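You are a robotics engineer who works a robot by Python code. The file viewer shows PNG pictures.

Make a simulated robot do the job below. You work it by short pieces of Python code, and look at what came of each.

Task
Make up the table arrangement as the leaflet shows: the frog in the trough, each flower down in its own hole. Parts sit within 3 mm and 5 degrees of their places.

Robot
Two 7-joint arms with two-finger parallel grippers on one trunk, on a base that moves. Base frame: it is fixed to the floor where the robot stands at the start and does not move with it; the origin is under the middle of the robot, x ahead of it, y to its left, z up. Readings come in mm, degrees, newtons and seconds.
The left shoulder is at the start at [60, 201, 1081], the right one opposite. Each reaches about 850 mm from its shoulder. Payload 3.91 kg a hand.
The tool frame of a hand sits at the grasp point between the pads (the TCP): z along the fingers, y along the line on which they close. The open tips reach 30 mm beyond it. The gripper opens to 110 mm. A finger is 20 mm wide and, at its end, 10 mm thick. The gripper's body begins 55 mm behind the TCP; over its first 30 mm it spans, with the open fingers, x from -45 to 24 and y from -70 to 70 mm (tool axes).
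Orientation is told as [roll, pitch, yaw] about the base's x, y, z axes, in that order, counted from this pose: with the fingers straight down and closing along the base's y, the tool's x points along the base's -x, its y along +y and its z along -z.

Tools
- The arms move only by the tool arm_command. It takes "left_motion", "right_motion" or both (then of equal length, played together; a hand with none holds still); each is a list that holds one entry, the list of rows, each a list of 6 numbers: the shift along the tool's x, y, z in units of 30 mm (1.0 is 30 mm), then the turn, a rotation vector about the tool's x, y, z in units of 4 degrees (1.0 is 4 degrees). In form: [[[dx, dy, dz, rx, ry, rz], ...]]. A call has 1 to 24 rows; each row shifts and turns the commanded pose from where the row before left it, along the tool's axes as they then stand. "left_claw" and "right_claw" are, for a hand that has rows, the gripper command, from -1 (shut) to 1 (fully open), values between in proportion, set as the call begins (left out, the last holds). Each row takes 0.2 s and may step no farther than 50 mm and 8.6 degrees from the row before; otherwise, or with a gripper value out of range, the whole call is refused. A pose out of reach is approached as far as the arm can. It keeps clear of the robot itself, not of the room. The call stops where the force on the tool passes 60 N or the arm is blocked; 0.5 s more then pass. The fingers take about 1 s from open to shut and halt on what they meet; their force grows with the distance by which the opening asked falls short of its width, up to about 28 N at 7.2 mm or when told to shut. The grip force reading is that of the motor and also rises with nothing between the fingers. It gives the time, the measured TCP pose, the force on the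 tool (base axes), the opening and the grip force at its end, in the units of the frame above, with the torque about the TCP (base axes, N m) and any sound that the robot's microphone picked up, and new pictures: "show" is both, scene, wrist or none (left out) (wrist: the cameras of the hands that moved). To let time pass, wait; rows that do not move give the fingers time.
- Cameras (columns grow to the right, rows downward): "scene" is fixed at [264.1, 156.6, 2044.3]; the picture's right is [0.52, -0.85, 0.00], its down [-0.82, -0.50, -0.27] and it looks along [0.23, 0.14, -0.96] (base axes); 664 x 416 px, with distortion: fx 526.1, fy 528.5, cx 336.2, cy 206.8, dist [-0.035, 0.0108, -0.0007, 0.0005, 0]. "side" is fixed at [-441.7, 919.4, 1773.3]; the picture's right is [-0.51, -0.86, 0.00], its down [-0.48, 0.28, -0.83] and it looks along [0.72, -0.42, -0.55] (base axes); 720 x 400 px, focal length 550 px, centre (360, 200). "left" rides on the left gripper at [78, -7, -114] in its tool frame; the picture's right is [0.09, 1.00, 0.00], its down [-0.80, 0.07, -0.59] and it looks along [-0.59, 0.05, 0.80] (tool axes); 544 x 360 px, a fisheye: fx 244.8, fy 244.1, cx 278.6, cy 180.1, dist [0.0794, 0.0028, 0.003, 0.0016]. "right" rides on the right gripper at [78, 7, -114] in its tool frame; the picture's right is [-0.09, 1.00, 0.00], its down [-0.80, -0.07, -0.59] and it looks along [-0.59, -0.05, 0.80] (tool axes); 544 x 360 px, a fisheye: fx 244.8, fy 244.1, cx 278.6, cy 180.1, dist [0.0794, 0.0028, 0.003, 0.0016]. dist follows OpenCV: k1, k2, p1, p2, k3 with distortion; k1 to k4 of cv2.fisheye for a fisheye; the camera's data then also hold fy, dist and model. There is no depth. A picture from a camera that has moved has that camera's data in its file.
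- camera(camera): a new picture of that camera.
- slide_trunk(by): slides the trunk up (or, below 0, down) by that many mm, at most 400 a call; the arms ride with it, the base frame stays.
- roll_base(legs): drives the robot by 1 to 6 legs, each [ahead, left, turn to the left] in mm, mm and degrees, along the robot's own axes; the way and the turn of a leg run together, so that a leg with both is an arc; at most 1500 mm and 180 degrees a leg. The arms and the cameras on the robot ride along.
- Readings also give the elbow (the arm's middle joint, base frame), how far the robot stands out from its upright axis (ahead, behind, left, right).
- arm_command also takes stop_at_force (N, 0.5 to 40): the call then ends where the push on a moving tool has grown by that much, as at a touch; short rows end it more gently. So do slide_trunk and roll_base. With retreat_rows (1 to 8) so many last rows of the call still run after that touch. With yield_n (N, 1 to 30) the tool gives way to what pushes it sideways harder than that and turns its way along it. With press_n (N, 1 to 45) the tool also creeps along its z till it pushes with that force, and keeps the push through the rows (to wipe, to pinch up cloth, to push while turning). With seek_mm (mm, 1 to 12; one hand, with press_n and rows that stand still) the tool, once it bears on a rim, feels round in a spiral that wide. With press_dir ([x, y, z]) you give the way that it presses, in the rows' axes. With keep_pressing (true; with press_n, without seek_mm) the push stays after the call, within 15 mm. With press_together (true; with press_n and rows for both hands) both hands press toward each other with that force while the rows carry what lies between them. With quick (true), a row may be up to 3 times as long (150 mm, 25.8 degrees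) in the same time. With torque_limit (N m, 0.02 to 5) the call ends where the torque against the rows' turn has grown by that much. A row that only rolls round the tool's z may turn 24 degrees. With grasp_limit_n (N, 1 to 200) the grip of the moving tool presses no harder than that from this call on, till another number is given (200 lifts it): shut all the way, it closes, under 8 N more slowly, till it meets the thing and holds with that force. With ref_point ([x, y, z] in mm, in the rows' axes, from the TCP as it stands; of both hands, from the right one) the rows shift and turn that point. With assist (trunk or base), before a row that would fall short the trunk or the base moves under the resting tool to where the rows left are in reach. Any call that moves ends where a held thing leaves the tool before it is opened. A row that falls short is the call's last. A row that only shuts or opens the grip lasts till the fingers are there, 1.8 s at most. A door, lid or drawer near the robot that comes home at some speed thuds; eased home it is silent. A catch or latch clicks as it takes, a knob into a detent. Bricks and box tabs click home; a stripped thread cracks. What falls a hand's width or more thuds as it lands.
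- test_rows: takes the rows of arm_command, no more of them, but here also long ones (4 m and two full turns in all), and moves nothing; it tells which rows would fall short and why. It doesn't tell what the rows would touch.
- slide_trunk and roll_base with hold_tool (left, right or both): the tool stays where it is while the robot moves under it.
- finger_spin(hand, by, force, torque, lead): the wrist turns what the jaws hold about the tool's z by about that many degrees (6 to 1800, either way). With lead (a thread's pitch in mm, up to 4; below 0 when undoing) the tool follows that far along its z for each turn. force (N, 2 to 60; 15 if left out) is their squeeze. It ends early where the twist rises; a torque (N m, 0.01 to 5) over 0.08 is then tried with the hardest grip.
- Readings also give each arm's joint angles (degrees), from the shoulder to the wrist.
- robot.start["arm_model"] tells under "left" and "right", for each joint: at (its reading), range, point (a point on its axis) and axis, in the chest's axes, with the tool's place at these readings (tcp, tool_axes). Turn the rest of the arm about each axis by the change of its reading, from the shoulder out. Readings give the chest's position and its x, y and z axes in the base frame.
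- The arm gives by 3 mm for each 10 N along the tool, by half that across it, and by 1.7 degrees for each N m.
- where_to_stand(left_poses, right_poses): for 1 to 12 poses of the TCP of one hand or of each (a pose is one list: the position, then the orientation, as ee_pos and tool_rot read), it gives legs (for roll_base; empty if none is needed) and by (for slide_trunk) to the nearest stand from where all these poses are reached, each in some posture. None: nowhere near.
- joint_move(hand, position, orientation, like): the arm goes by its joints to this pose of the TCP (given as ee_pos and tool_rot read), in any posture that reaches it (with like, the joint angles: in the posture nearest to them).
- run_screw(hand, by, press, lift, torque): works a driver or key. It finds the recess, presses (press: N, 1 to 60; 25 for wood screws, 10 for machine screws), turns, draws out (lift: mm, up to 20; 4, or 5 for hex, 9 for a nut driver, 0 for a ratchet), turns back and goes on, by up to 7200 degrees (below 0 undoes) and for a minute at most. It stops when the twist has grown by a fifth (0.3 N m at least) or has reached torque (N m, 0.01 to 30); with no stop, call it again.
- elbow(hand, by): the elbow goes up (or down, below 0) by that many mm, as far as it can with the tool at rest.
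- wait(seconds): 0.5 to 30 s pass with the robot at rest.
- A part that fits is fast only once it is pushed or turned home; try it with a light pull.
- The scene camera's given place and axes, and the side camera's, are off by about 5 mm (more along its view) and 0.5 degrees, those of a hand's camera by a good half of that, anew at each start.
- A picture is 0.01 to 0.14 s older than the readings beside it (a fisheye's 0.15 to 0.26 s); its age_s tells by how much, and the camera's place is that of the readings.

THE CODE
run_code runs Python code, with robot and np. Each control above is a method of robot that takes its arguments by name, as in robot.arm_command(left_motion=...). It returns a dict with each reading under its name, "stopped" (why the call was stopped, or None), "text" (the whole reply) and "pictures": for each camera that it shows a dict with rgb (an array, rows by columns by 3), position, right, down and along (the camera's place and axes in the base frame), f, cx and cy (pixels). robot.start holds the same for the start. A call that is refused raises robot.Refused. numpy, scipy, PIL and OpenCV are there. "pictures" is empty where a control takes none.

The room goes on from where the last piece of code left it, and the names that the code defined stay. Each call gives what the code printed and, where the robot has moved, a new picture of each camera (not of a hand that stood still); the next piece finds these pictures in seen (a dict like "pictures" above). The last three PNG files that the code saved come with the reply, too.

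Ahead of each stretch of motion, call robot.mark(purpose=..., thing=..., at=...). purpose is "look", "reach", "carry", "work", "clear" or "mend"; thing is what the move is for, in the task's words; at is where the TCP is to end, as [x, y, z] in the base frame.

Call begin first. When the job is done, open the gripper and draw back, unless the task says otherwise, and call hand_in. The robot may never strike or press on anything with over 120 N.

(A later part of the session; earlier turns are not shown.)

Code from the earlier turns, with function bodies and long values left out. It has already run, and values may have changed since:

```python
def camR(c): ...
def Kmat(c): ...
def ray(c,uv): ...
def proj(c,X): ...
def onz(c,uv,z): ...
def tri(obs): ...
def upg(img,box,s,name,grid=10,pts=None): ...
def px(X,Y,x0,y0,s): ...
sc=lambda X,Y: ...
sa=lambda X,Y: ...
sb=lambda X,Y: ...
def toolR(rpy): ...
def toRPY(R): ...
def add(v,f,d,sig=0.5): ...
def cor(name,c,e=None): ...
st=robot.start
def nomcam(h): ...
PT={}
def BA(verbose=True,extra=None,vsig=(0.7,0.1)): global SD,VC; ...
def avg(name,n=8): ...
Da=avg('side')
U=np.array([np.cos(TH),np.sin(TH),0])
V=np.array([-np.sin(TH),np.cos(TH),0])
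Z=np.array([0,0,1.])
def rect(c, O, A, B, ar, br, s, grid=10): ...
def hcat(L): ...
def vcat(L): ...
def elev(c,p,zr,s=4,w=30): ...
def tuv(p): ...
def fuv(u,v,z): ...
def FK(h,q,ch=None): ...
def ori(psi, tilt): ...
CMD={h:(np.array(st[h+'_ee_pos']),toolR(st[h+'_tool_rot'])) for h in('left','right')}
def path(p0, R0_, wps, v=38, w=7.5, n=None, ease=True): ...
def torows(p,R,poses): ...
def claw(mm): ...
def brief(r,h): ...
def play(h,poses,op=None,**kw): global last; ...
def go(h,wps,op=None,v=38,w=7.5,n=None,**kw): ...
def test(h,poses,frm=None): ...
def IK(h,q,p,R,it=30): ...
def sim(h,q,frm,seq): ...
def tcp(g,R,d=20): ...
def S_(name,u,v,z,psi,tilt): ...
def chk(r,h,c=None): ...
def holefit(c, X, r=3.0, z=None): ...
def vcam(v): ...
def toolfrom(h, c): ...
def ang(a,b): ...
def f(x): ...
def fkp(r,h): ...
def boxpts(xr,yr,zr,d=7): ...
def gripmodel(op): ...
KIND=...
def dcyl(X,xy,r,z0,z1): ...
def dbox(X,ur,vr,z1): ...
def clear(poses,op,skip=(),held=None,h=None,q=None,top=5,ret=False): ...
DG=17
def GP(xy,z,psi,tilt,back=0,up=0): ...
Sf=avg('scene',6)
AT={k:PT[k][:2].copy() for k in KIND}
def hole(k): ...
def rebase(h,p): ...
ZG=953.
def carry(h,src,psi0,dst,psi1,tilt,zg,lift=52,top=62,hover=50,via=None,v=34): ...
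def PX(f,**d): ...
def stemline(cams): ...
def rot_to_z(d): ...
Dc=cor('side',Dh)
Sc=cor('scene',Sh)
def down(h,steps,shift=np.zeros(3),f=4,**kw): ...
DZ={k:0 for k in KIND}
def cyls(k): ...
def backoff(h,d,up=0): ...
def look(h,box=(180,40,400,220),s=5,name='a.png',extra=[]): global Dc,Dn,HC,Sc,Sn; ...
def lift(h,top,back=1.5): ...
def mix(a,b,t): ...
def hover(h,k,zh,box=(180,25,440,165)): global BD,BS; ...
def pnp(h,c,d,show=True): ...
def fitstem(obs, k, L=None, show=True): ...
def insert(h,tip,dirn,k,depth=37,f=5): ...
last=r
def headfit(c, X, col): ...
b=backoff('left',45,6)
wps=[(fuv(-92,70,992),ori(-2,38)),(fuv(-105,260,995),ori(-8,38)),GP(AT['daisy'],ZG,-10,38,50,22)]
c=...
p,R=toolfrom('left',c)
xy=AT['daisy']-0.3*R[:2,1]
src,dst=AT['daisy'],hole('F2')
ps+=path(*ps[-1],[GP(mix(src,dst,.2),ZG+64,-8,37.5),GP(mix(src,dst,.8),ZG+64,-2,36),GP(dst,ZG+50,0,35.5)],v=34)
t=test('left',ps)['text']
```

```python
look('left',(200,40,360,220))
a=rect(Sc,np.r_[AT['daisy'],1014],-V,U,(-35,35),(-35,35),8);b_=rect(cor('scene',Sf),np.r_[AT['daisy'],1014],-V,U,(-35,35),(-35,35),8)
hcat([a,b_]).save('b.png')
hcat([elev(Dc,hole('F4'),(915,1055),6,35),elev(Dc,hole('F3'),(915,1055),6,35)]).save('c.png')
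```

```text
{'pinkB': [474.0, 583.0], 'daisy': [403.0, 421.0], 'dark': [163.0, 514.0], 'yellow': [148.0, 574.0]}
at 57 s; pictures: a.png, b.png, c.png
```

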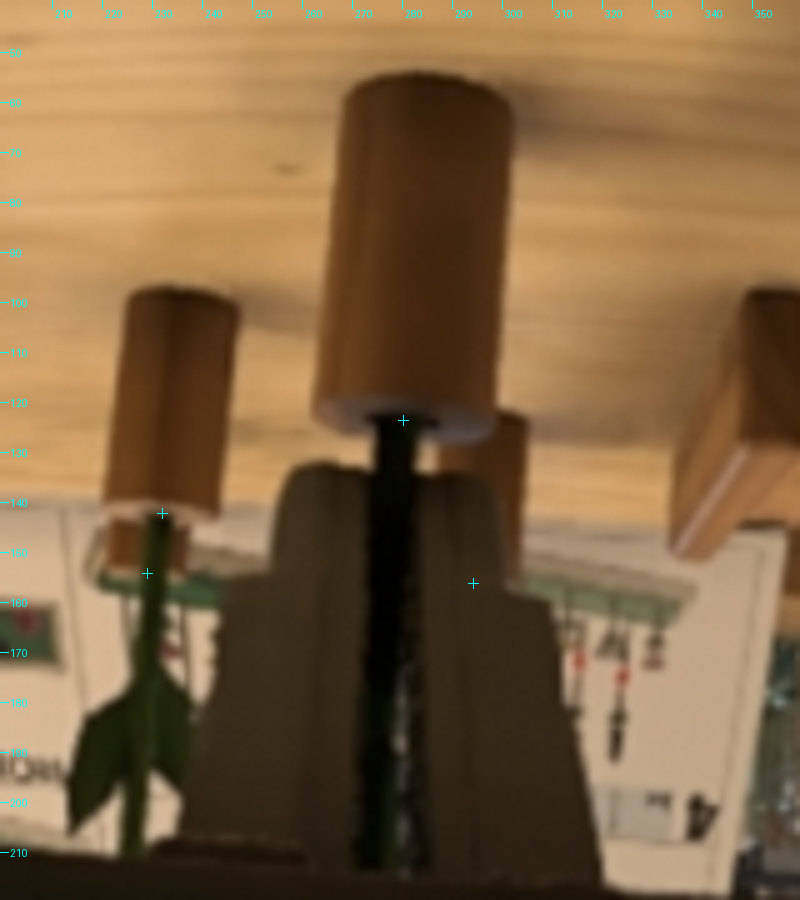

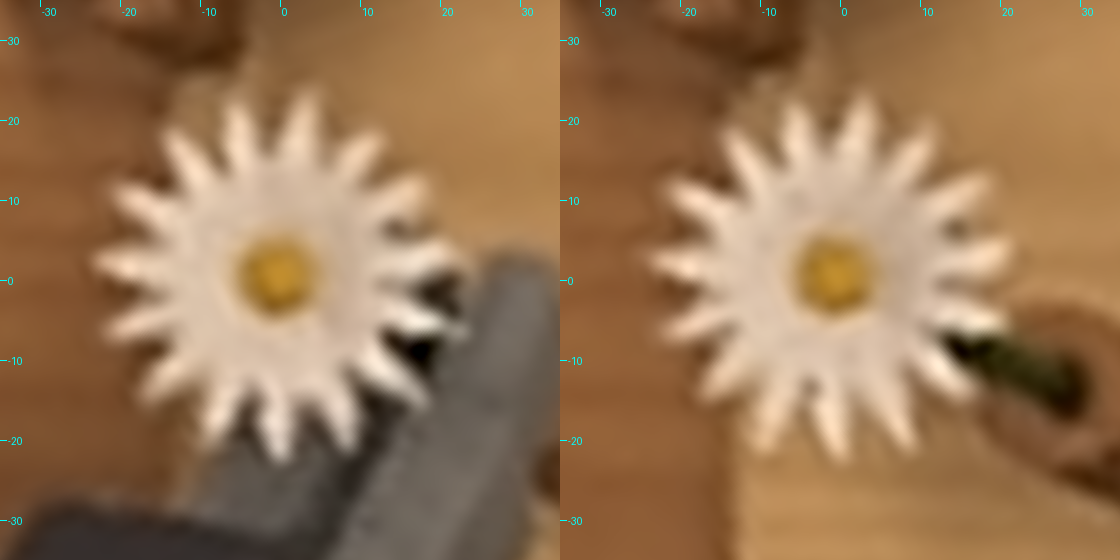

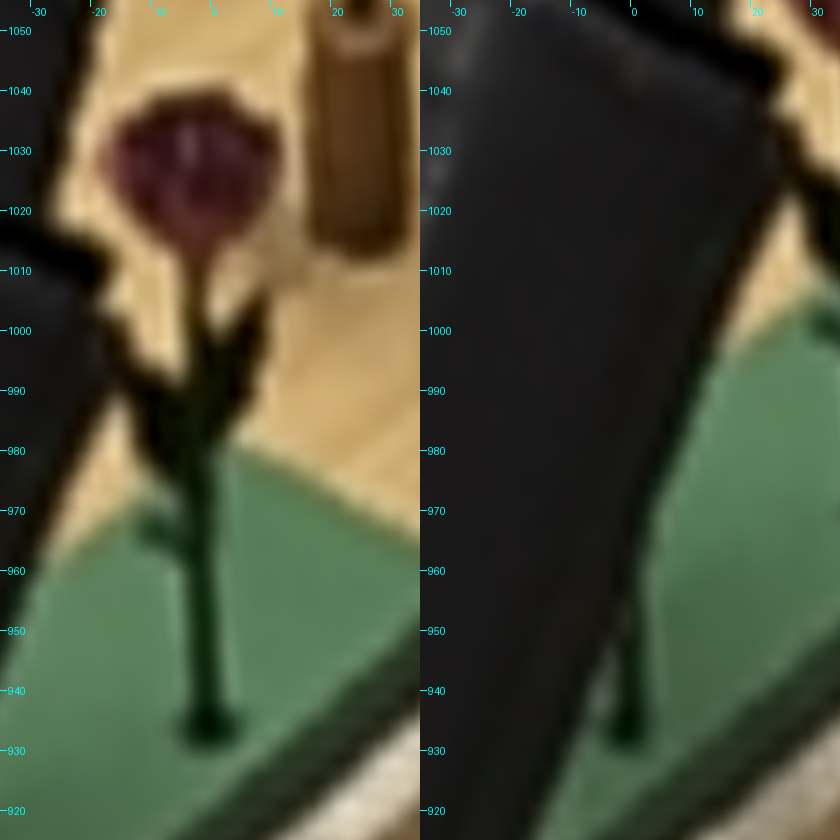

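```python
ps=lift('left',55,0)
ps+=path(*ps[-1],[GP(mix(src,dst,.2),ZG+64,-8,38),GP(mix(src,dst,.8),ZG+64,-2,38),GP(dst,ZG+50,0,38)],v=34)
robot.mark(purpose='carry',thing='daisy',at=GP(dst,ZG+9,0,38)[0].tolist())
r=play('left',ps+[ps[-1]]*2,show='both')
hover('left','F2',131)
```

```text
left t 60.5 stop None pos [ 423.3  288.4 1012.9] uvz [ -33.3   48.1 1012.9] rot [0.1, -51.9, 10.5] F [-0.8, -0.1, 0.2] M [0.01, 0.05, 0.0] open 4.6 28.0
   q [-22.8, 7.1, -33.8, 140.8, 21.9, -25.1, -33.0] elbow [-351.2  124.  1405.1] chest [1.2, -0.3, 1081.7] meas-cmd [-1.2 -1.8 -0.6] [0.04, 0.11, -0.42]
{'yellow': [1125.0, 537.0], 'hF1': [986.0, 229.0], 'hF2': [522.0, 162.0], 'hF3': [38.0, 141.0], 'hB1': [704.0, 293.0], 'hB2': [299.0, 257.0]}
(375, 185, 12) (291, 207, 12)
at 60 s; pictures: scene, left, side, a.png, b.png, c.png
```

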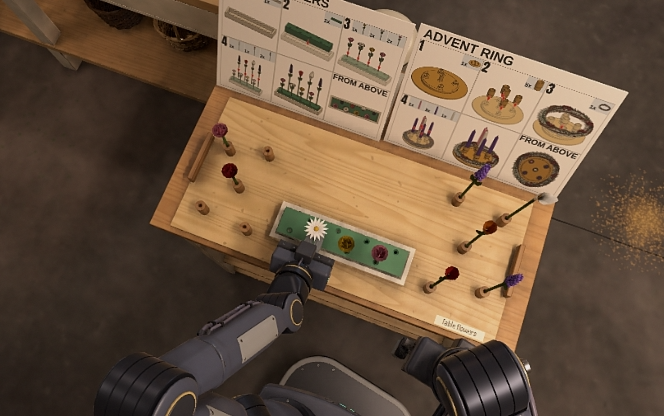

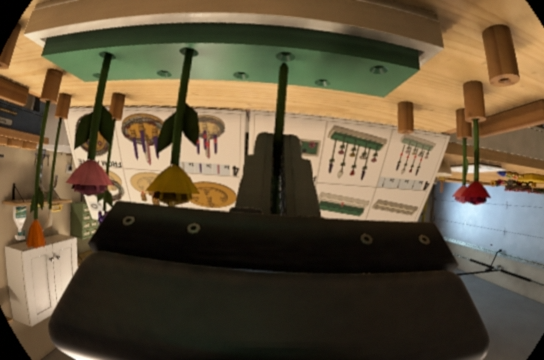

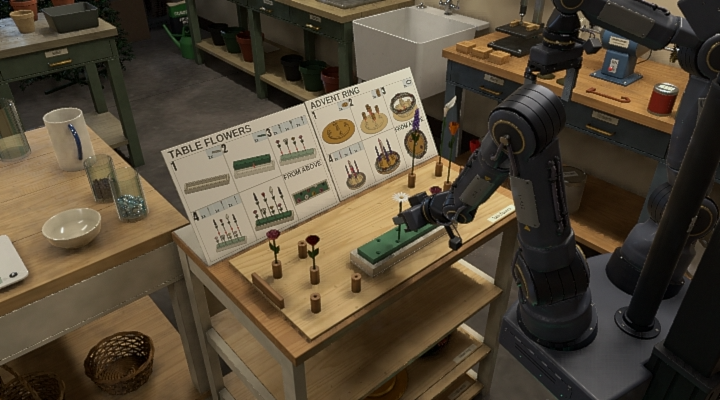

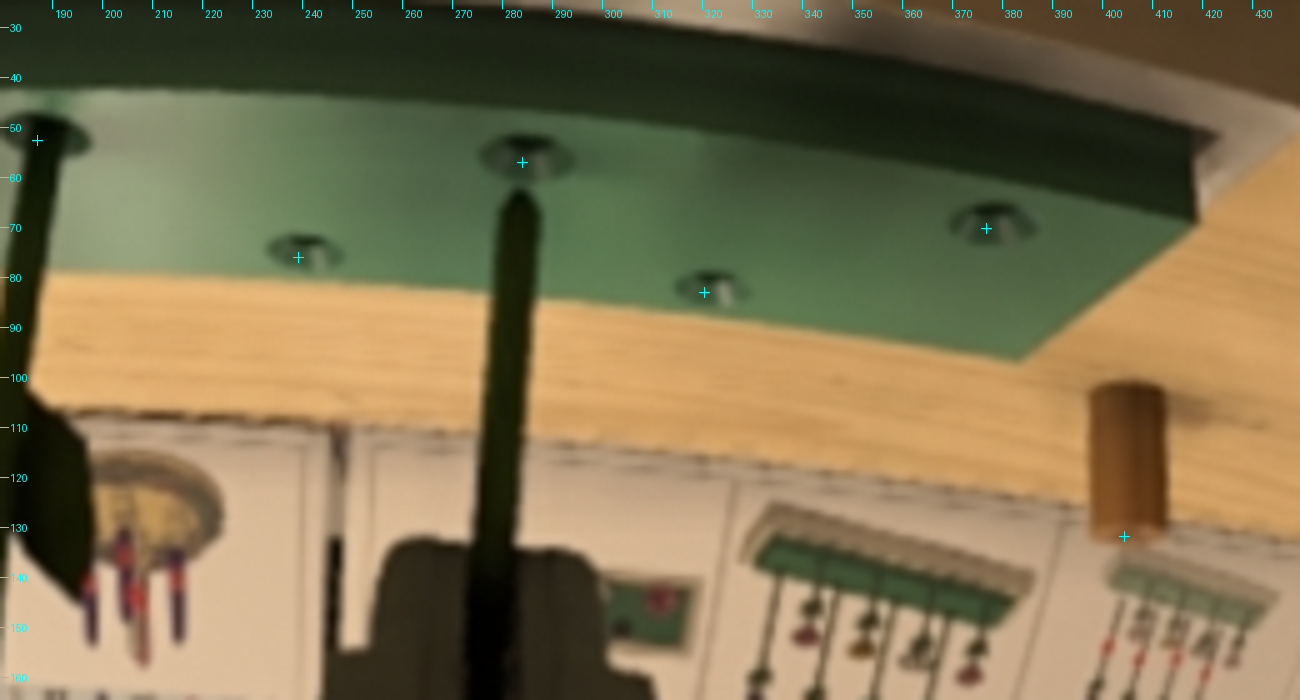

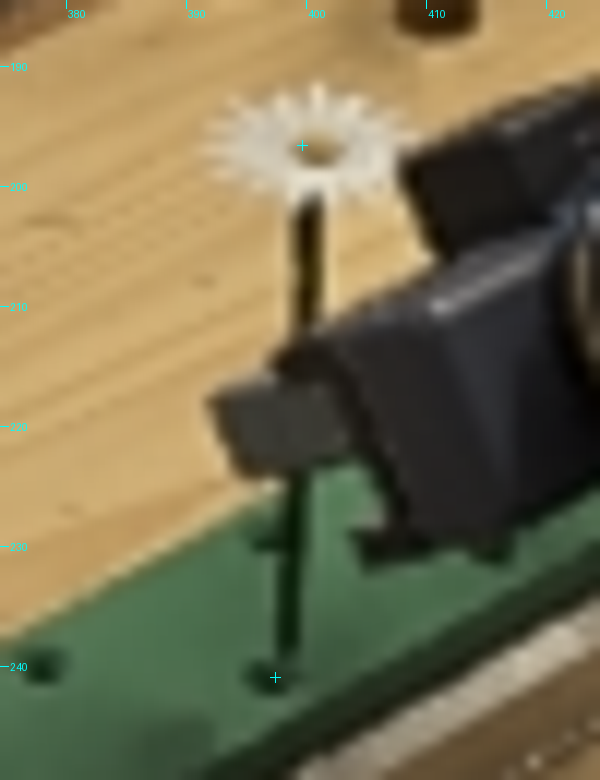

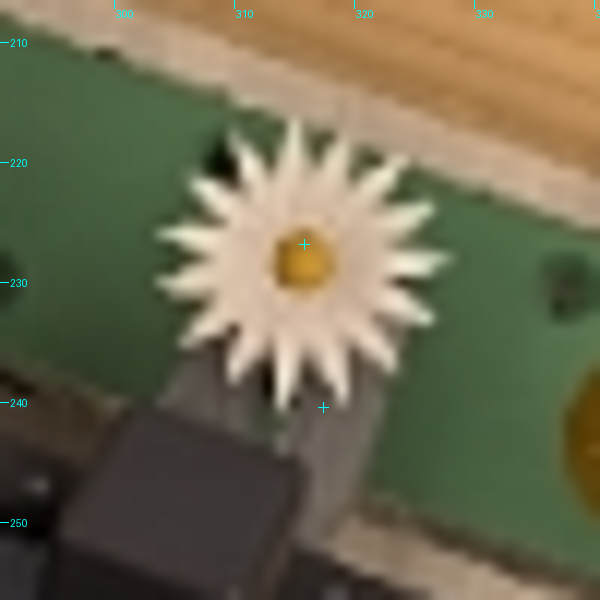

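```python
c=pnp('left',HC,PX((180,25,5),hF2=(527,158),hF1=(993,224),hB2=(305,253),hB1=(712,289),hF3=(43,136),yellow=(1130,535)))
p,R=toolfrom('left',c);print('tool',p,np.round(toRPY(R),2).tolist(),'cmd',CMD['left'][0],toRPY(CMD['left'][1]))
ob=[(c,px(521,188,180,25,5),'tip',.7),(c,px(518,250,180,25,5),'line',.3),(c,px(496,520,180,25,5),'line',.3),
    (Dc,px(287,640,*BD),'line',.25),(Dc,px(296,490,*BD),'line',.25),(Dc,px(310,215,*BD),'line',.25),(Dc,px(315,149,*BD),122,.5),(Sc,px(303,261,*BS),122,.3)]
tip,dd=fitstem(ob,'F2');print('tip in tool',(tip-p)@R,dd@R*100)
```

```text
pnp [-0.41, 0.48, 0.41, -0.0, -0.15, -0.02] res {'hF2': [0.3, -0.1], 'hF1': [0.0, 0.1], 'hB2': [-0.2, 0.1], 'hB1': [-0.4, -0.0], 'hF3': [0.1, 0.0], 'yellow': [0.1, -0.0]}
tool [ 422.9  289.4 1013.5] [0.07, -52.12, 10.46] cmd [ 424.5  290.2 1013.5] [ -0. -52.  11.]
tip-hole uvz [-2.6 -0.6  6.6] lean uv deg [ 0.3 -0.2] sd [0.7 0.2 0.6 0.7 0.4] res [ 0.4  0.7 -0.2  0.2 -0.6 -0.   0.2 -0.5  1.5  0.7  0.2]
tip in tool [49.6  0.  54.4] [-79.2  -0.2 -61. ]
at 60 s; pictures: none, as the robot has not moved
```

```python
rebase('left',p)
r=insert('left',tip-0.3*U,Z,'F2')
```

```text
left t 63.5 stop stopped in row 13 (left hand): the force on the tool changed by as much as was asked; the commanded pose now lies on the row's line, as far along as the tool got pos [425.7 290.2 974.6] uvz [-30.6  49.4 974.6] rot [0.0, -51.9, 10.5] F [-0.9, 0.5, 0.2] M [0.08, 0.04, 0.01] open 4.6 27.7
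   q [-13.4, 17.2, -29.0, 141.5, 6.8, -33.8, -17.1] elbow [-294.2  102.4 1392.7] chest [1.3, -0.3, 1081.6] meas-cmd [ 0.  -0.3 -0.1] [-0.02, 0.1, -0.5]
tip depth about 32.2
at 64 s; pictures: scene, left, side
```

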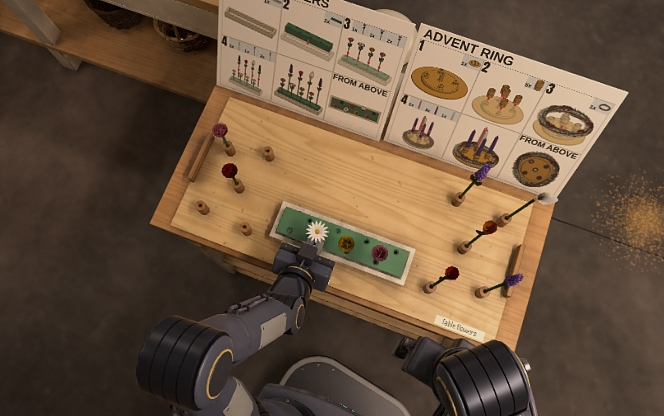

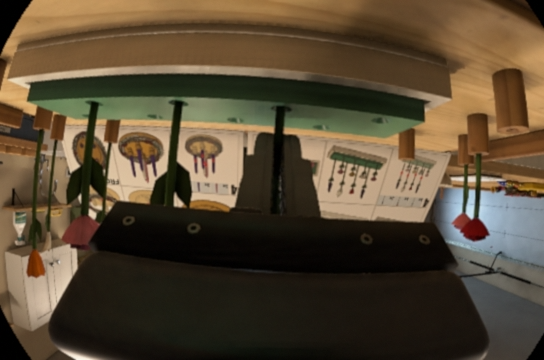

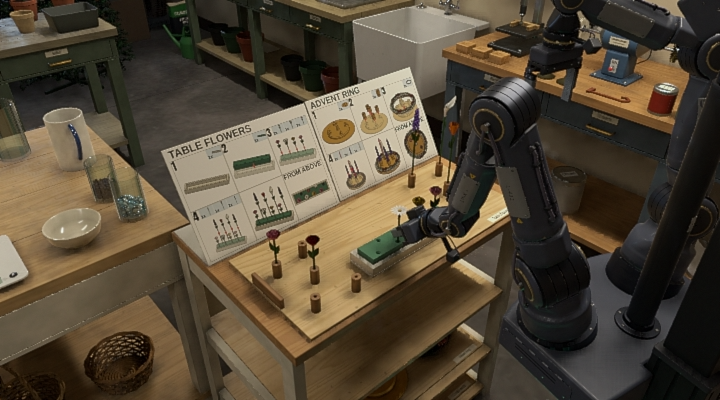

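```python
AT['daisy']=hole('F2')[:2];DZ['daisy']=9
for psi,tl in((-35,38),(-42,38),(-50,38)):
    b=backoff('left',45,6)
    wps=[(fuv(-92,130,995),ori(-4,38)),(fuv(-70,300,1005),ori(psi*.55,38)),(fuv(10,372,1000),ori(psi*.9,38)),GP(AT['pinkB'],ZG,psi,tl,50,22)]
    ps=path(*CMD['left'],[b]+wps);print(psi,len(ps))
    clear(ps[3:],28);ps2=ps+path(*ps[-1],[GP(AT['pinkB'],ZG,psi,tl,22,4),GP(AT['pinkB'],ZG,psi,tl)])
    clear(ps2[3:],28,h='left',q=last['left_joint angles']);t=test('left',ps2)['text'];print(t)
# the side table's near corner and the glasses on it
Dc0=cor('side',Da)
for uv in [(188,223),(150,240),(131,215)]: print(tuv(onz(Dc0,uv,900)),tuv(onz(Dc0,uv,800)))
```

```text
-35 15
  clear: [('pinkB', 31, 'finger', 11), ('handleL', 35, 'finger', 11), ('stand_pinkA', 42, 'finger', 2), ('dark', 45, 'finger', 11), ('stand_daisy', 45, 'finger', 7)] 
  clear: [('stand_pinkB', 6, 'finger', 15), ('dark', 7, 'body', 15), ('pinkB', 11, 'finger', 15), ('handleL', 20, 'finger', 13), ('stand_pinkA', 42, 'finger', 2)] [  32.   47.  -44.   67. -101.  -74.   62.]
every row is in reach
-42 15
  clear: [('pinkB', 31, 'finger', 11), ('handleL', 35, 'finger', 11), ('stand_pinkA', 42, 'finger', 2), ('stand_daisy', 45, 'finger', 7), ('stand_pinkB', 46, 'finger', 11)] 
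  clear: [('stand_pinkB', 6, 'finger', 15), ('pinkB', 11, 'finger', 15), ('dark', 16, 'body', 15), ('handleL', 20, 'finger', 13), ('stand_pinkA', 42, 'finger', 2)] [  35.   50.  -43.   60. -103.  -81.   62.]
every row is in reach
-50 15
  clear: [('pinkB', 31, 'finger', 11), ('handleL', 35, 'finger', 11), ('stand_pinkA', 42, 'finger', 2), ('stand_daisy', 44, 'finger', 7), ('stand_pinkB', 46, 'finger', 11)] 
  clear: [('stand_pinkB', 6, 'finger', 15), ('pinkB', 11, 'finger', 15), ('handleL', 20, 'finger', 13), ('dark', 27, 'body', 15), ('stand_pinkA', 42, 'finger', 2)] [  38.   53.  -42.   50. -106.  -88.   62.]
every row is in reach
[440.1 384.2 900. ] [577.7 332.8 800. ]
[436.5 492.1 900. ] [573.7 453.2 800. ]
[577.7 483.8 900. ] [731.2 443.8 800. ]
at 64 s; pictures: scene, side
```

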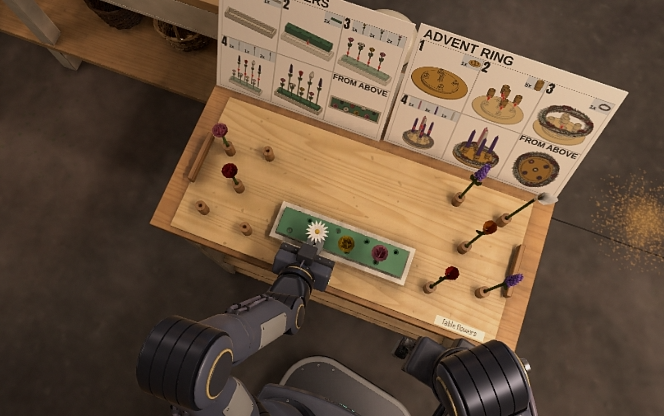

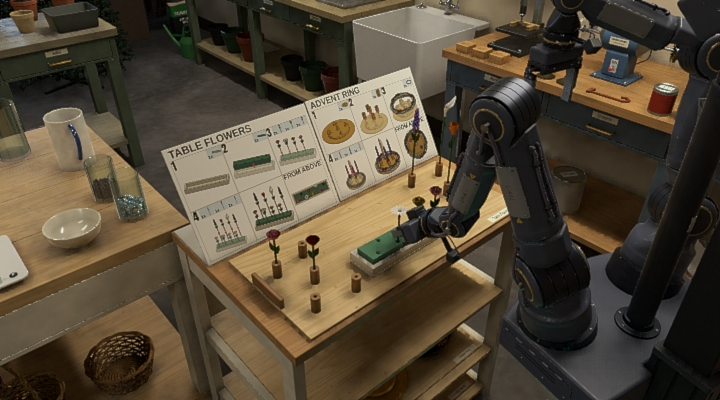

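```python
psi,tl=-42,38
b=backoff('left',45,6)
wps=[(fuv(-92,130,995),ori(-4,38)),(fuv(-70,300,1005),ori(psi*.55,38)),(fuv(10,372,1000),ori(psi*.9,38)),GP(AT['pinkB'],ZG,psi,tl,50,22)]
ps=path(*CMD['left'],[b]+wps)
robot.mark(purpose='clear',thing='daisy',at=b[0].tolist())
play('left',[CMD['left']],op=28)
robot.mark(purpose='reach',thing='pink flower',at=GP(AT['pinkB'],ZG,psi,tl)[0].tolist())
r=play('left',ps+[ps[-1]]*2,show='both')
look('left',(70,45,330,215))
```

```text
left t 65.0 stop None pos [427.  291.4 974.5] uvz [-29.1  50.4 974.5] rot [0.0, -51.9, 10.5] F [0.3, 0.1, -0.3] M [0.01, 0.01, -0.05] open 27.8 0.0
   q [-13.2, 17.3, -28.9, 141.5, 6.7, -33.9, -16.9] elbow [-292.7  101.  1391. ] chest [1.4, -0.3, 1081.7] meas-cmd [ 1.3  0.9 -0.2] [-0.02, 0.1, -0.5]
left t 68.6 stop None pos [465.1 615.  984.5] uvz [ 70.1 360.8 984.5] rot [-0.2, -52.2, -31.0] F [-0.6, 0.3, 0.0] M [0.02, 0.01, 0.03] open 27.8 0.1
   q [38.1, 47.3, -46.4, 59.9, -103.3, -87.1, 60.0] elbow [-170.3  214.9 1244.1] chest [1.7, 0.9, 1081.7] meas-cmd [ 2.5 -1.  -1. ] [-0.21, -0.11, -0.16]
{'pinkB': [1044.0, 359.0], 'dark': [465.0, 292.0], 'yellow': [790.0, 434.0], 'lavB': [343.0, 544.0], 'calla': [268.0, 551.0], 'orange': [137.0, 525.0], 'hB1': [113.0, 424.0], 'hB2': [78.0, 451.0], 'hB3': [53.0, 471.0], 'hB4': [34.0, 487.0]}
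at 69 s; pictures: scene, left, side, a.png
```

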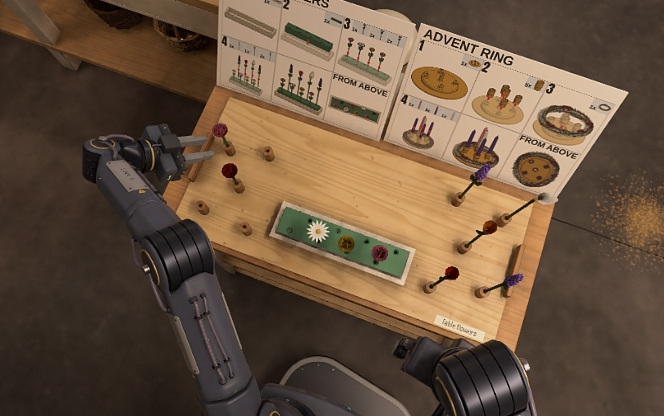

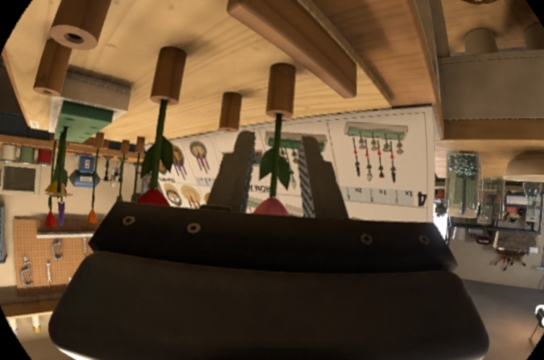

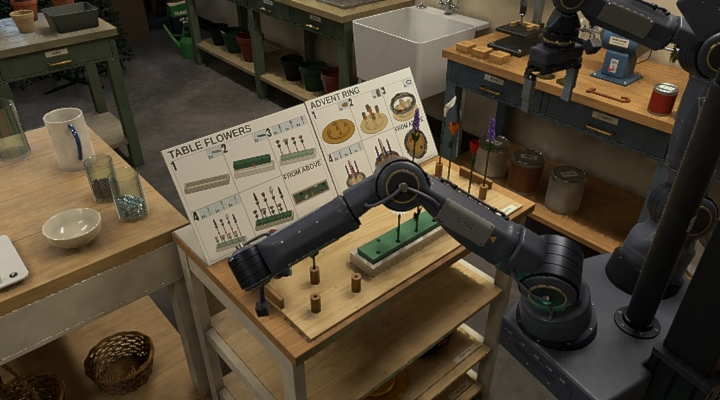

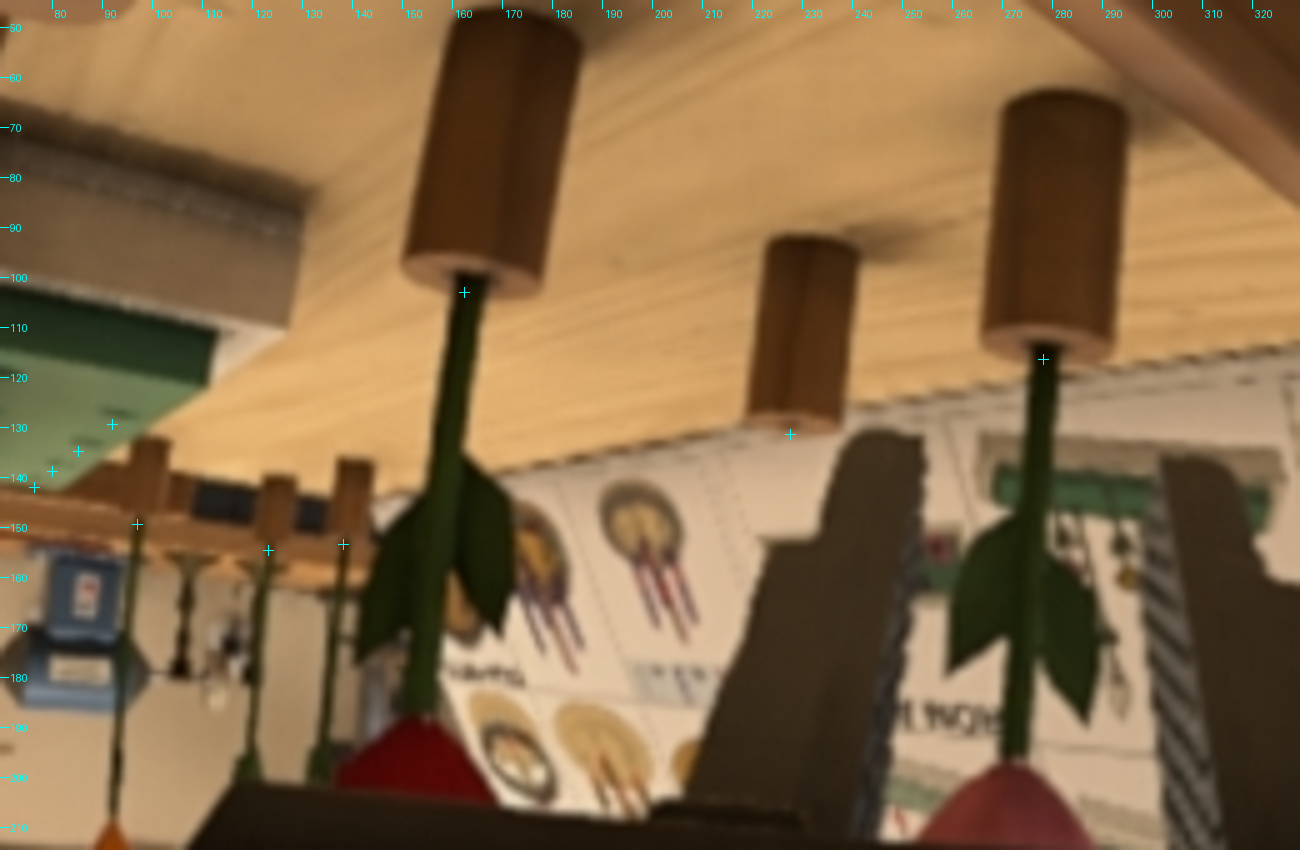

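```python
c=pnp('left',HC,PX((70,45,5),pinkB=(1048,344),dark=(472,274),yellow=(795,421),lavB=(349,535),calla=(274,545),orange=(143,515),hB1=(118,413),tBL=(289,330)))
p,R=toolfrom('left',c);print('tool',p,np.round(toRPY(R),2).tolist(),'cmd',CMD['left'][0],'stand in tool',(PT['pinkB']-p)@R)
rebase('left',p)
xy=AT['pinkB']-0.3*R[:2,1]
go('left',[GP(xy,ZG-1.5,psi,tl,22,4),GP(xy,ZG-1.5,psi,tl,1)],v=18)
r=play('left',[CMD['left']],op=0,show='both')
look('left',(200,40,360,220))
a=rect(Sc,np.r_[AT['pinkB'],1018],-V,U,(-35,35),(-35,35),8);b_=rect(cor('scene',Sf),np.r_[AT['pinkB'],1018],-V,U,(-35,35),(-35,35),8)
hcat([a,b_]).save('b.png')
```

```text
pnp [0.07, 2.15, -0.17, -0.16, -0.21, -0.08] res {'pinkB': [0.1, -0.1], 'dark': [-0.2, 0.3], 'yellow': [0.0, 0.1], 'lavB': [-0.1, 0.3], 'calla': [-0.1, -0.4], 'orange': [-0.1, 0.3], 'hB1': [0.1, -0.1], 'tBL': [0.2, -0.4]}
tool [463.8 614.6 984.5] [-0.31, -52.47, -31.17] cmd [462.6 616.  985.5] stand in tool [ 3.8  1.2 80.7]
left t 70.7 stop None pos [504.9 591.3 963.3] uvz [104.6 329.9 963.3] rot [-0.1, -52.2, -31.0] F [0.5, 0.4, -1.1] M [0.03, 0.0, 0.03] open 27.8 0.1
   q [34.3, 50.0, -45.2, 60.4, -101.7, -82.0, 60.8] elbow [-157.4  195.1 1236. ] chest [1.8, 0.8, 1081.7] meas-cmd [0.5 0.7 1.3] [-0.16, -0.14, -0.08]
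left t 71.7 stop None pos [503.2 593.3 963. ] uvz [103.3 332.2 963. ] rot [0.0, -52.1, -30.9] F [-3.4, 2.0, 1.5] M [-0.01, -0.06, 0.0] open 4.7 27.7
   q [34.6, 50.1, -45.3, 60.2, -101.8, -82.1, 60.9] elbow [-159.   198.7 1234.3] chest [1.3, 1.0, 1081.7] meas-cmd [-1.2  2.7  1. ] [-0.05, -0.09, 0.1]
{'pinkB': [395.0, 434.0], 'yellow': [92.0, 508.0]}
at 72 s; pictures: scene, left, side, a.png, b.png
```

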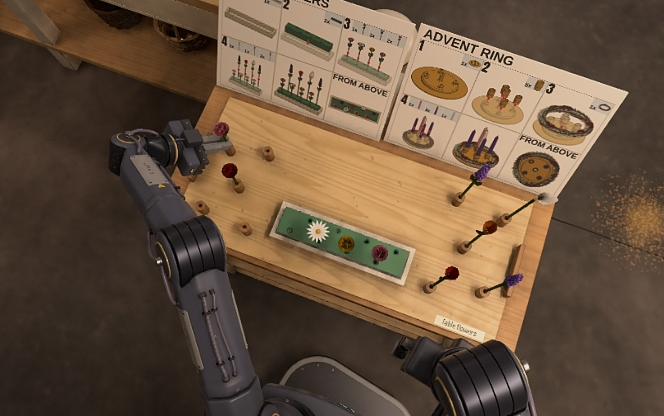

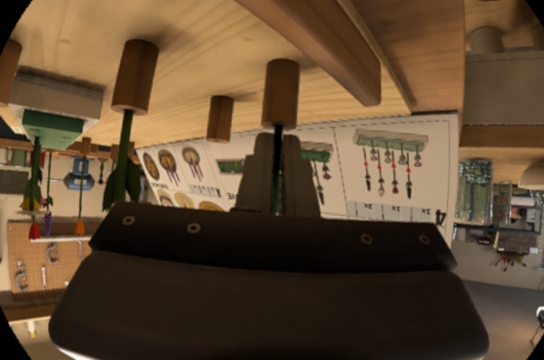

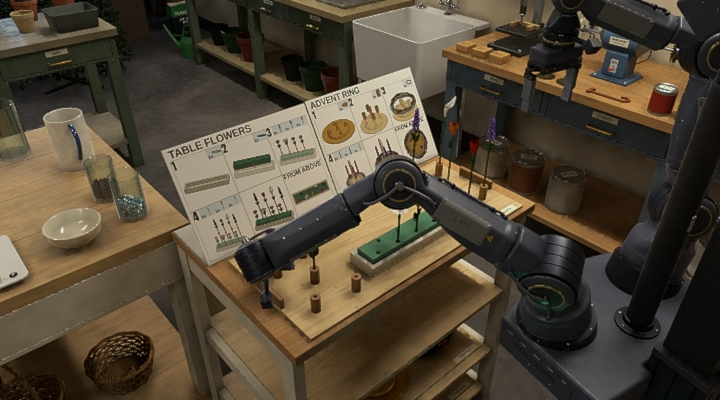

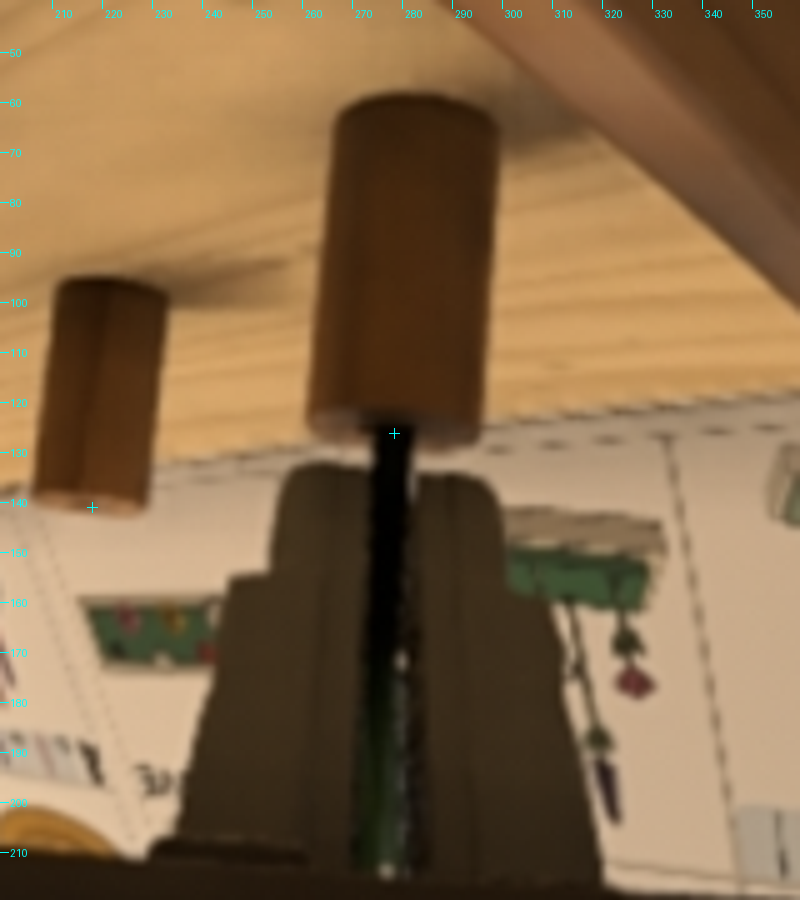

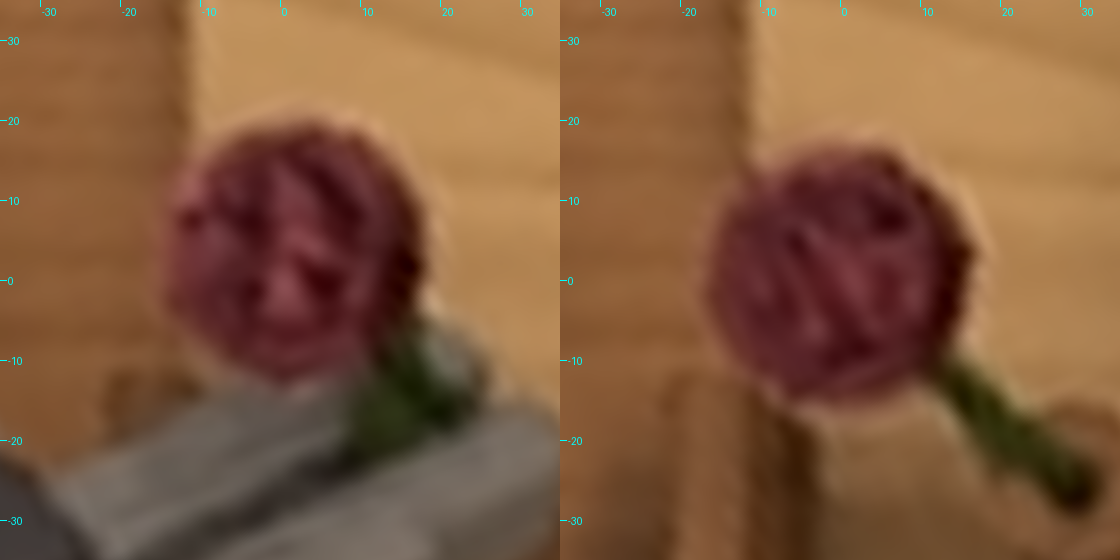

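```python
def heldmodel(tilt,below,above,rh):
    R=ori(0,tilt);d=R.T@Z;g=np.array([0,0,DG])
    return [('stem',np.array([g+d*a for a in np.arange(-below+2,above,6.)]),2.5),('head',np.array([g+d*(above-10)]),rh)]
src,dst=AT['pinkB'],hole('F1')
ps=lift('left',58,2)
ps+=path(*ps[-1],[GP(fuv(112,305,0),ZG+108,-40,38),GP(fuv(85,230,0),ZG+118,-26,37),GP(fuv(10,135,0),ZG+100,-6,36),GP(dst,ZG+50,0,35.3)],v=34)
print(len(ps));q=clear(ps[4:],5,skip=('pinkB',),held=heldmodel(36,60,70,18),h='left',q=last['left_joint angles'],top=7);t=test('left',ps)['text'];print(t)
o=clear(ps[4:],5,skip=('pinkB',),held=heldmodel(36,60,70,18),ret=True,top=30)
if t=='every row is in reach' and min(d for k,(d,_,_) in o if k in KIND)>14:
    robot.mark(purpose='carry',thing='pink flower',at=GP(dst,ZG+9,0,35.3)[0].tolist())
    r=play('left',ps+[ps[-1]]*2,show='both')
    hover('left','F1',135)
```

```text
17
  clear: [('frog', 8, 'stem', 12), ('stand_pinkB', 17, 'stem', 0), ('trough', 21, 'stem', 12), ('daisy', 23, 'finger', 12), ('dark', 37, 'stem', 5), ('handleL', 45, 'stem', 0), ('board', 50, 'stem', 12)] [-16.   6. -46. 139. -17. -25.  -6.]
every row is in reach
left t 76.6 stop None pos [ 411.2  356.1 1012.9] uvz [ -32.2  116.9 1012.9] rot [0.0, -54.5, 10.6] F [-1.0, 0.5, 0.0] M [0.0, -0.02, 0.01] open 4.7 28.0
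   q [-9.5, 4.5, -38.5, 139.0, -16.4, -23.9, -8.3] elbow [-357.4  135.7 1402.2] chest [1.6, 1.6, 1081.3] meas-cmd [-0.6  1.3  0.1] [-0.04, 0.2, -0.4]
{'pinkA': [1279.0, 160.0], 'pinkB': [1241.0, 509.0], 'dark': [1241.0, 402.0], 'yellow': [909.0, 478.0], 'hF1': [511.0, 147.0], 'hF2': [20.0, 125.0], 'hB1': [286.0, 236.0]}
(355, 196, 12) (261, 196, 12)
at 77 s; pictures: scene, left, side, a.png, b.png, c.png
```

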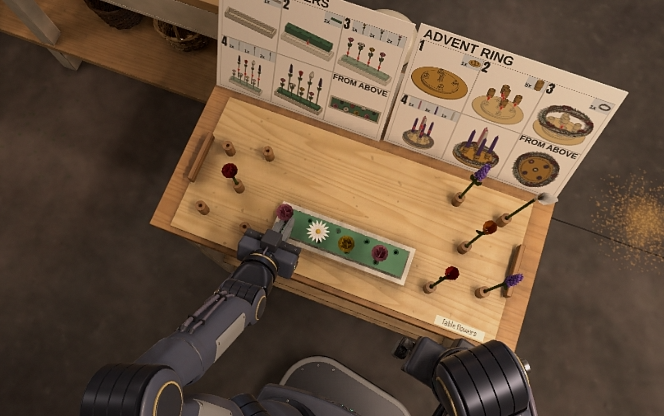

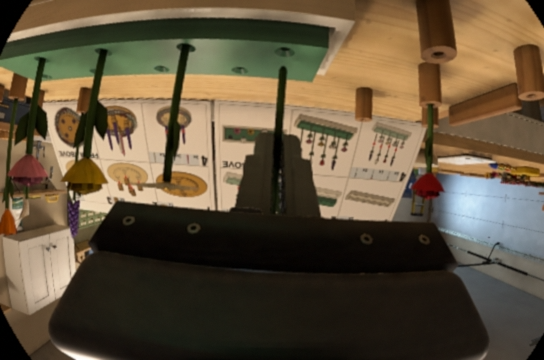

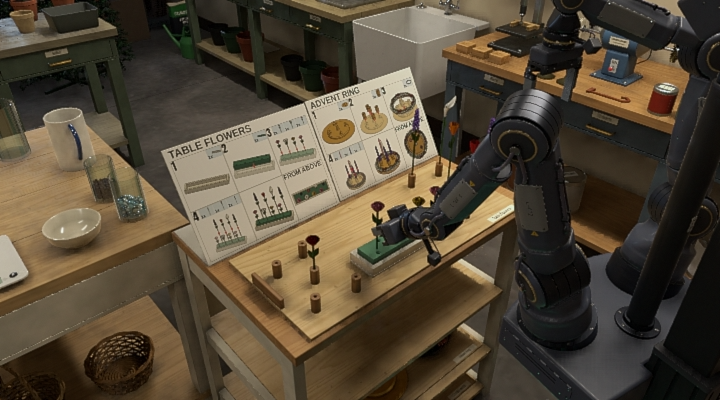

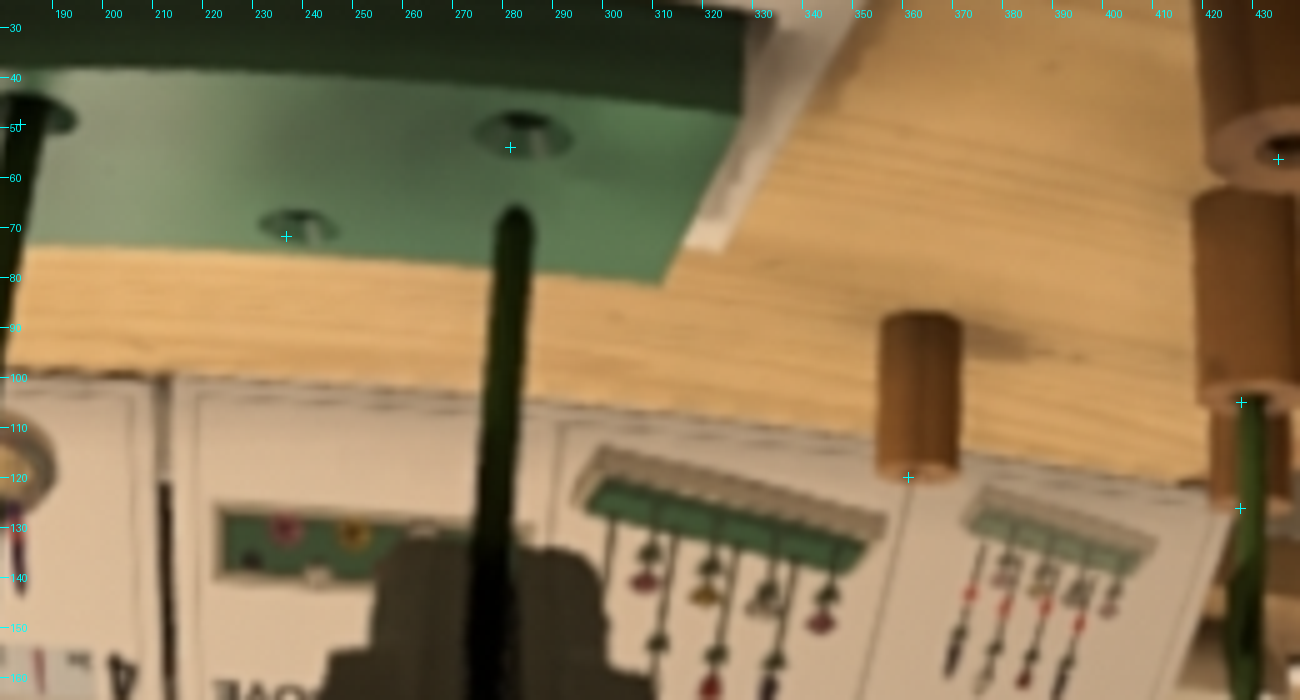

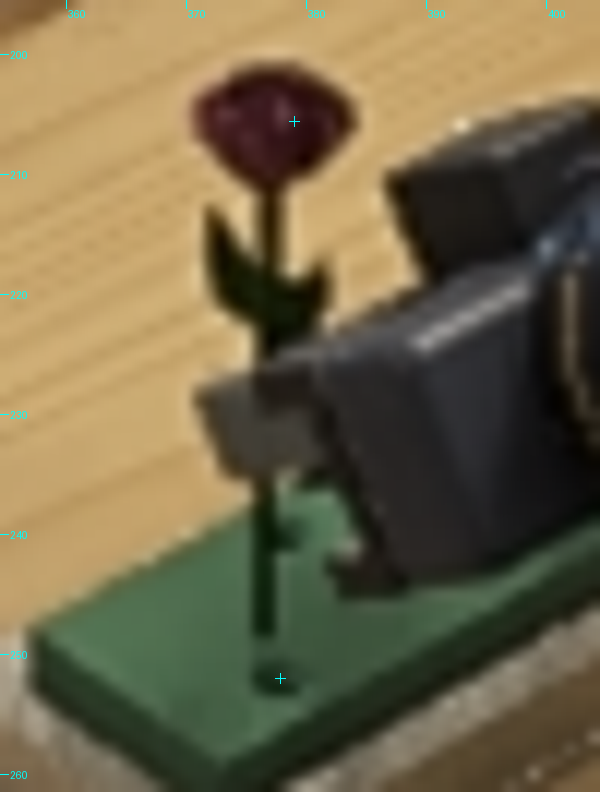

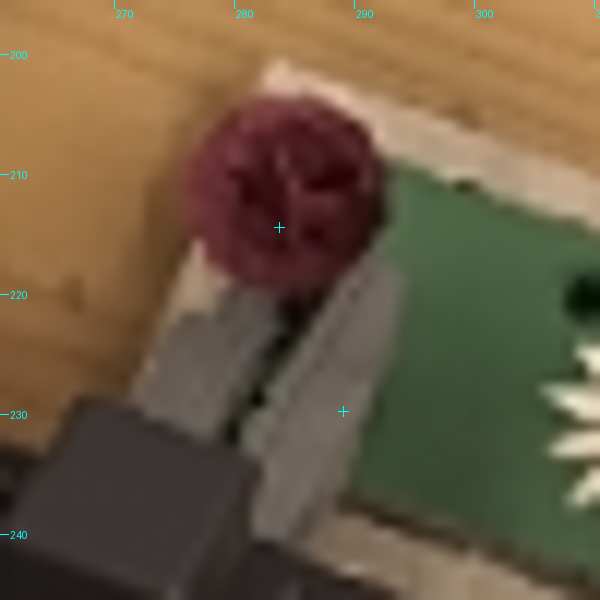

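```python
c=pnp('left',HC,PX((180,25,5),hF1=(523,135),hB1=(299,227),hF2=(31,115),yellow=(918,471),dark=(1252,395),pinkB=(1250,504),pinkA=(1290,148)))
p,R=toolfrom('left',c);print('tool',p,np.round(toRPY(R),2).tolist(),'cmd',CMD['left'][0],toRPY(CMD['left'][1]))
ob=[(c,px(516,205,180,25,5),'tip',.7),(c,px(513,260,180,25,5),'line',.3),(c,px(496,500,180,25,5),'line',.3),
    (Dc,px(264,620,*BD),'line',.25),(Dc,px(265,495,*BD),'line',.25),(Dc,px(271,205,*BD),'line',.25),(Dc,px(275,116,*BD),125,.5),(Sc,px(286,196,*BS),125,.3)]
tip,dd=fitstem(ob,'F1');print('tip in tool',(tip-p)@R,dd@R*100)
```

```text
pnp [-0.89, 1.5, 0.37, 0.01, -0.27, -0.0] res {'hF1': [-0.0, 0.2], 'hB1': [-0.4, -0.0], 'hF2': [0.2, -0.2], 'yellow': [0.0, 0.2], 'dark': [-0.1, -0.0], 'pinkB': [0.0, -0.2], 'pinkA': [0.1, 0.0]}
tool [ 410.5  355.2 1014. ] [0.04, -54.65, 10.4] cmd [ 411.8  354.8 1012.8] [  0.  -54.7  11. ]
tip-hole uvz [5.  0.1 8. ] lean uv deg [0.2 0.4] sd [0.7 0.2 0.6 0.7 0.4] res [ 0.2  0.4 -0.  -0.  -0.1 -0.3  0.4 -0.7  0.7  0.4  0.4]
tip in tool [46.8 -0.4 57.9] [-81.8   0.7 -57.6]
at 77 s; pictures: none, as the robot has not moved
```

```python
rebase('left',p)
r=insert('left',tip-0.4*U,Z,'F1')
```

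```text
left t 79.7 stop stopped in row 13 (left hand): the force on the tool changed by as much as was asked; the commanded pose now lies on the row's line, as far along as the tool got pos [407.1 355.1 974.8] uvz [-36.4 116.7 974.8] rot [0.0, -54.5, 10.6] F [-1.0, -0.4, 0.7] M [-0.01, 0.04, -0.01] open 4.7 28.1
   q [0.0, 14.2, -34.1, 140.7, -22.3, -35.9, -2.6] elbow [-305.5  124.5 1390.8] chest [1.6, 1.5, 1081.0] meas-cmd [ 1.1  0.8 -0.4] [-0.04, 0.2, -0.4]
tip depth about 30.8
at 80 s; pictures: scene, left, side
```

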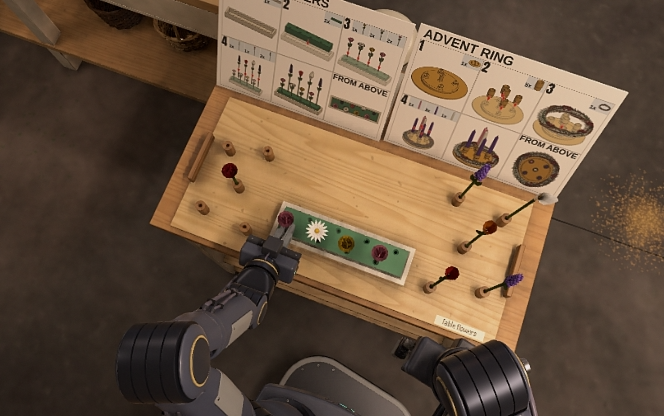

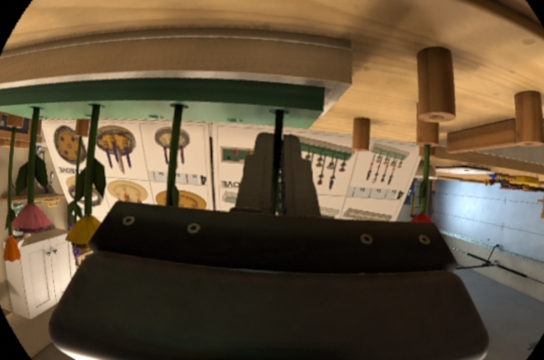

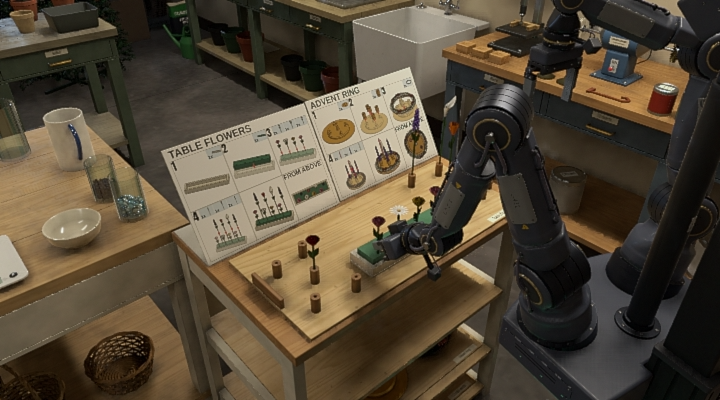

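```python
AT['pinkB']=hole('F1')[:2];DZ['pinkB']=9
_g=gripmodel
def gripmodel(op):
    L=[x for x in _g(op) if x[0] not in('body','bump')]
    return L+[('body',boxpts((-24,24),(-60,60),(-115,-55)),0),('bump',boxpts((-45,-24),(-19,19),(-115,-55)),0)]
b=backoff('left',45,8)
PARK=(fuv(66,212,1060),ori(-100,55))
psL=path(*b,[(fuv(-70,165,1065),ori(-25,44)),(fuv(0,205,1095),ori(-65,51)),PARK]);print(len(psL))
q=clear(psL[3:],110,h='left',q=last['left_joint angles']);clear(psL[:3],80);print(test('left',[b]+psL)['text'])
n=cor('left',nomcam('left'))
print(proj(n,[(hole(k)-PARK[0])@PARK[1] for k in('B1','B2','B3','B4')]))
ZT=1028.
CMD['right']=(np.array(last['right_ee_pos']),toolR(st['right_tool_rot']))
pre=GP(AT['lavB'],ZT,-38,35,45,32)
psR=path(*CMD['right'],[(fuv(20,-130,1225),ori(-25,60)),(fuv(112,-152,1115),ori(-36,39)),pre]);print(len(psR))
ps2=psR+path(*pre,[GP(AT['lavB'],ZT,-38,35,22,6),GP(AT['lavB'],ZT,-38,35)])
qR=clear(ps2,28,h='right',q=last['right_joint angles'],top=6);print(test('right',ps2)['text'])
```

```text
16
  clear: [('pinkB', 36, 'finger', 0), ('dark', 37, 'finger', 12), ('daisy', 44, 'finger', 0), ('yellow', 101, 'finger', 0), ('stand_pinkA', 101, 'finger', 0)] [-122.  -49. -120.   48.  -27.  103. -104.]
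  clear: [('pinkB', 25, 'finger', 2), ('daisy', 27, 'finger', 1), ('stand_pinkA', 48, 'finger', 0), ('frog', 51, 'finger', 0), ('trough', 52, 'finger', 0)] 
every row is in reach
[[254.5 115.4]
 [262.6 139.9]
 [268.5 157.8]
 [273.1 171.3]]
14
  clear: [('pinkA', 10, 'cam', 14), ('lavB', 11, 'finger', 17), ('orange', 24, 'body', 17), ('red', 28, 'forearm', 17), ('yellow', 43, 'cam', 13), ('calla', 77, 'finger', 17)] [-48.  74. -25.  49. -51.  56.  89.]
every row is in reach
at 80 s; pictures: scene, side
```

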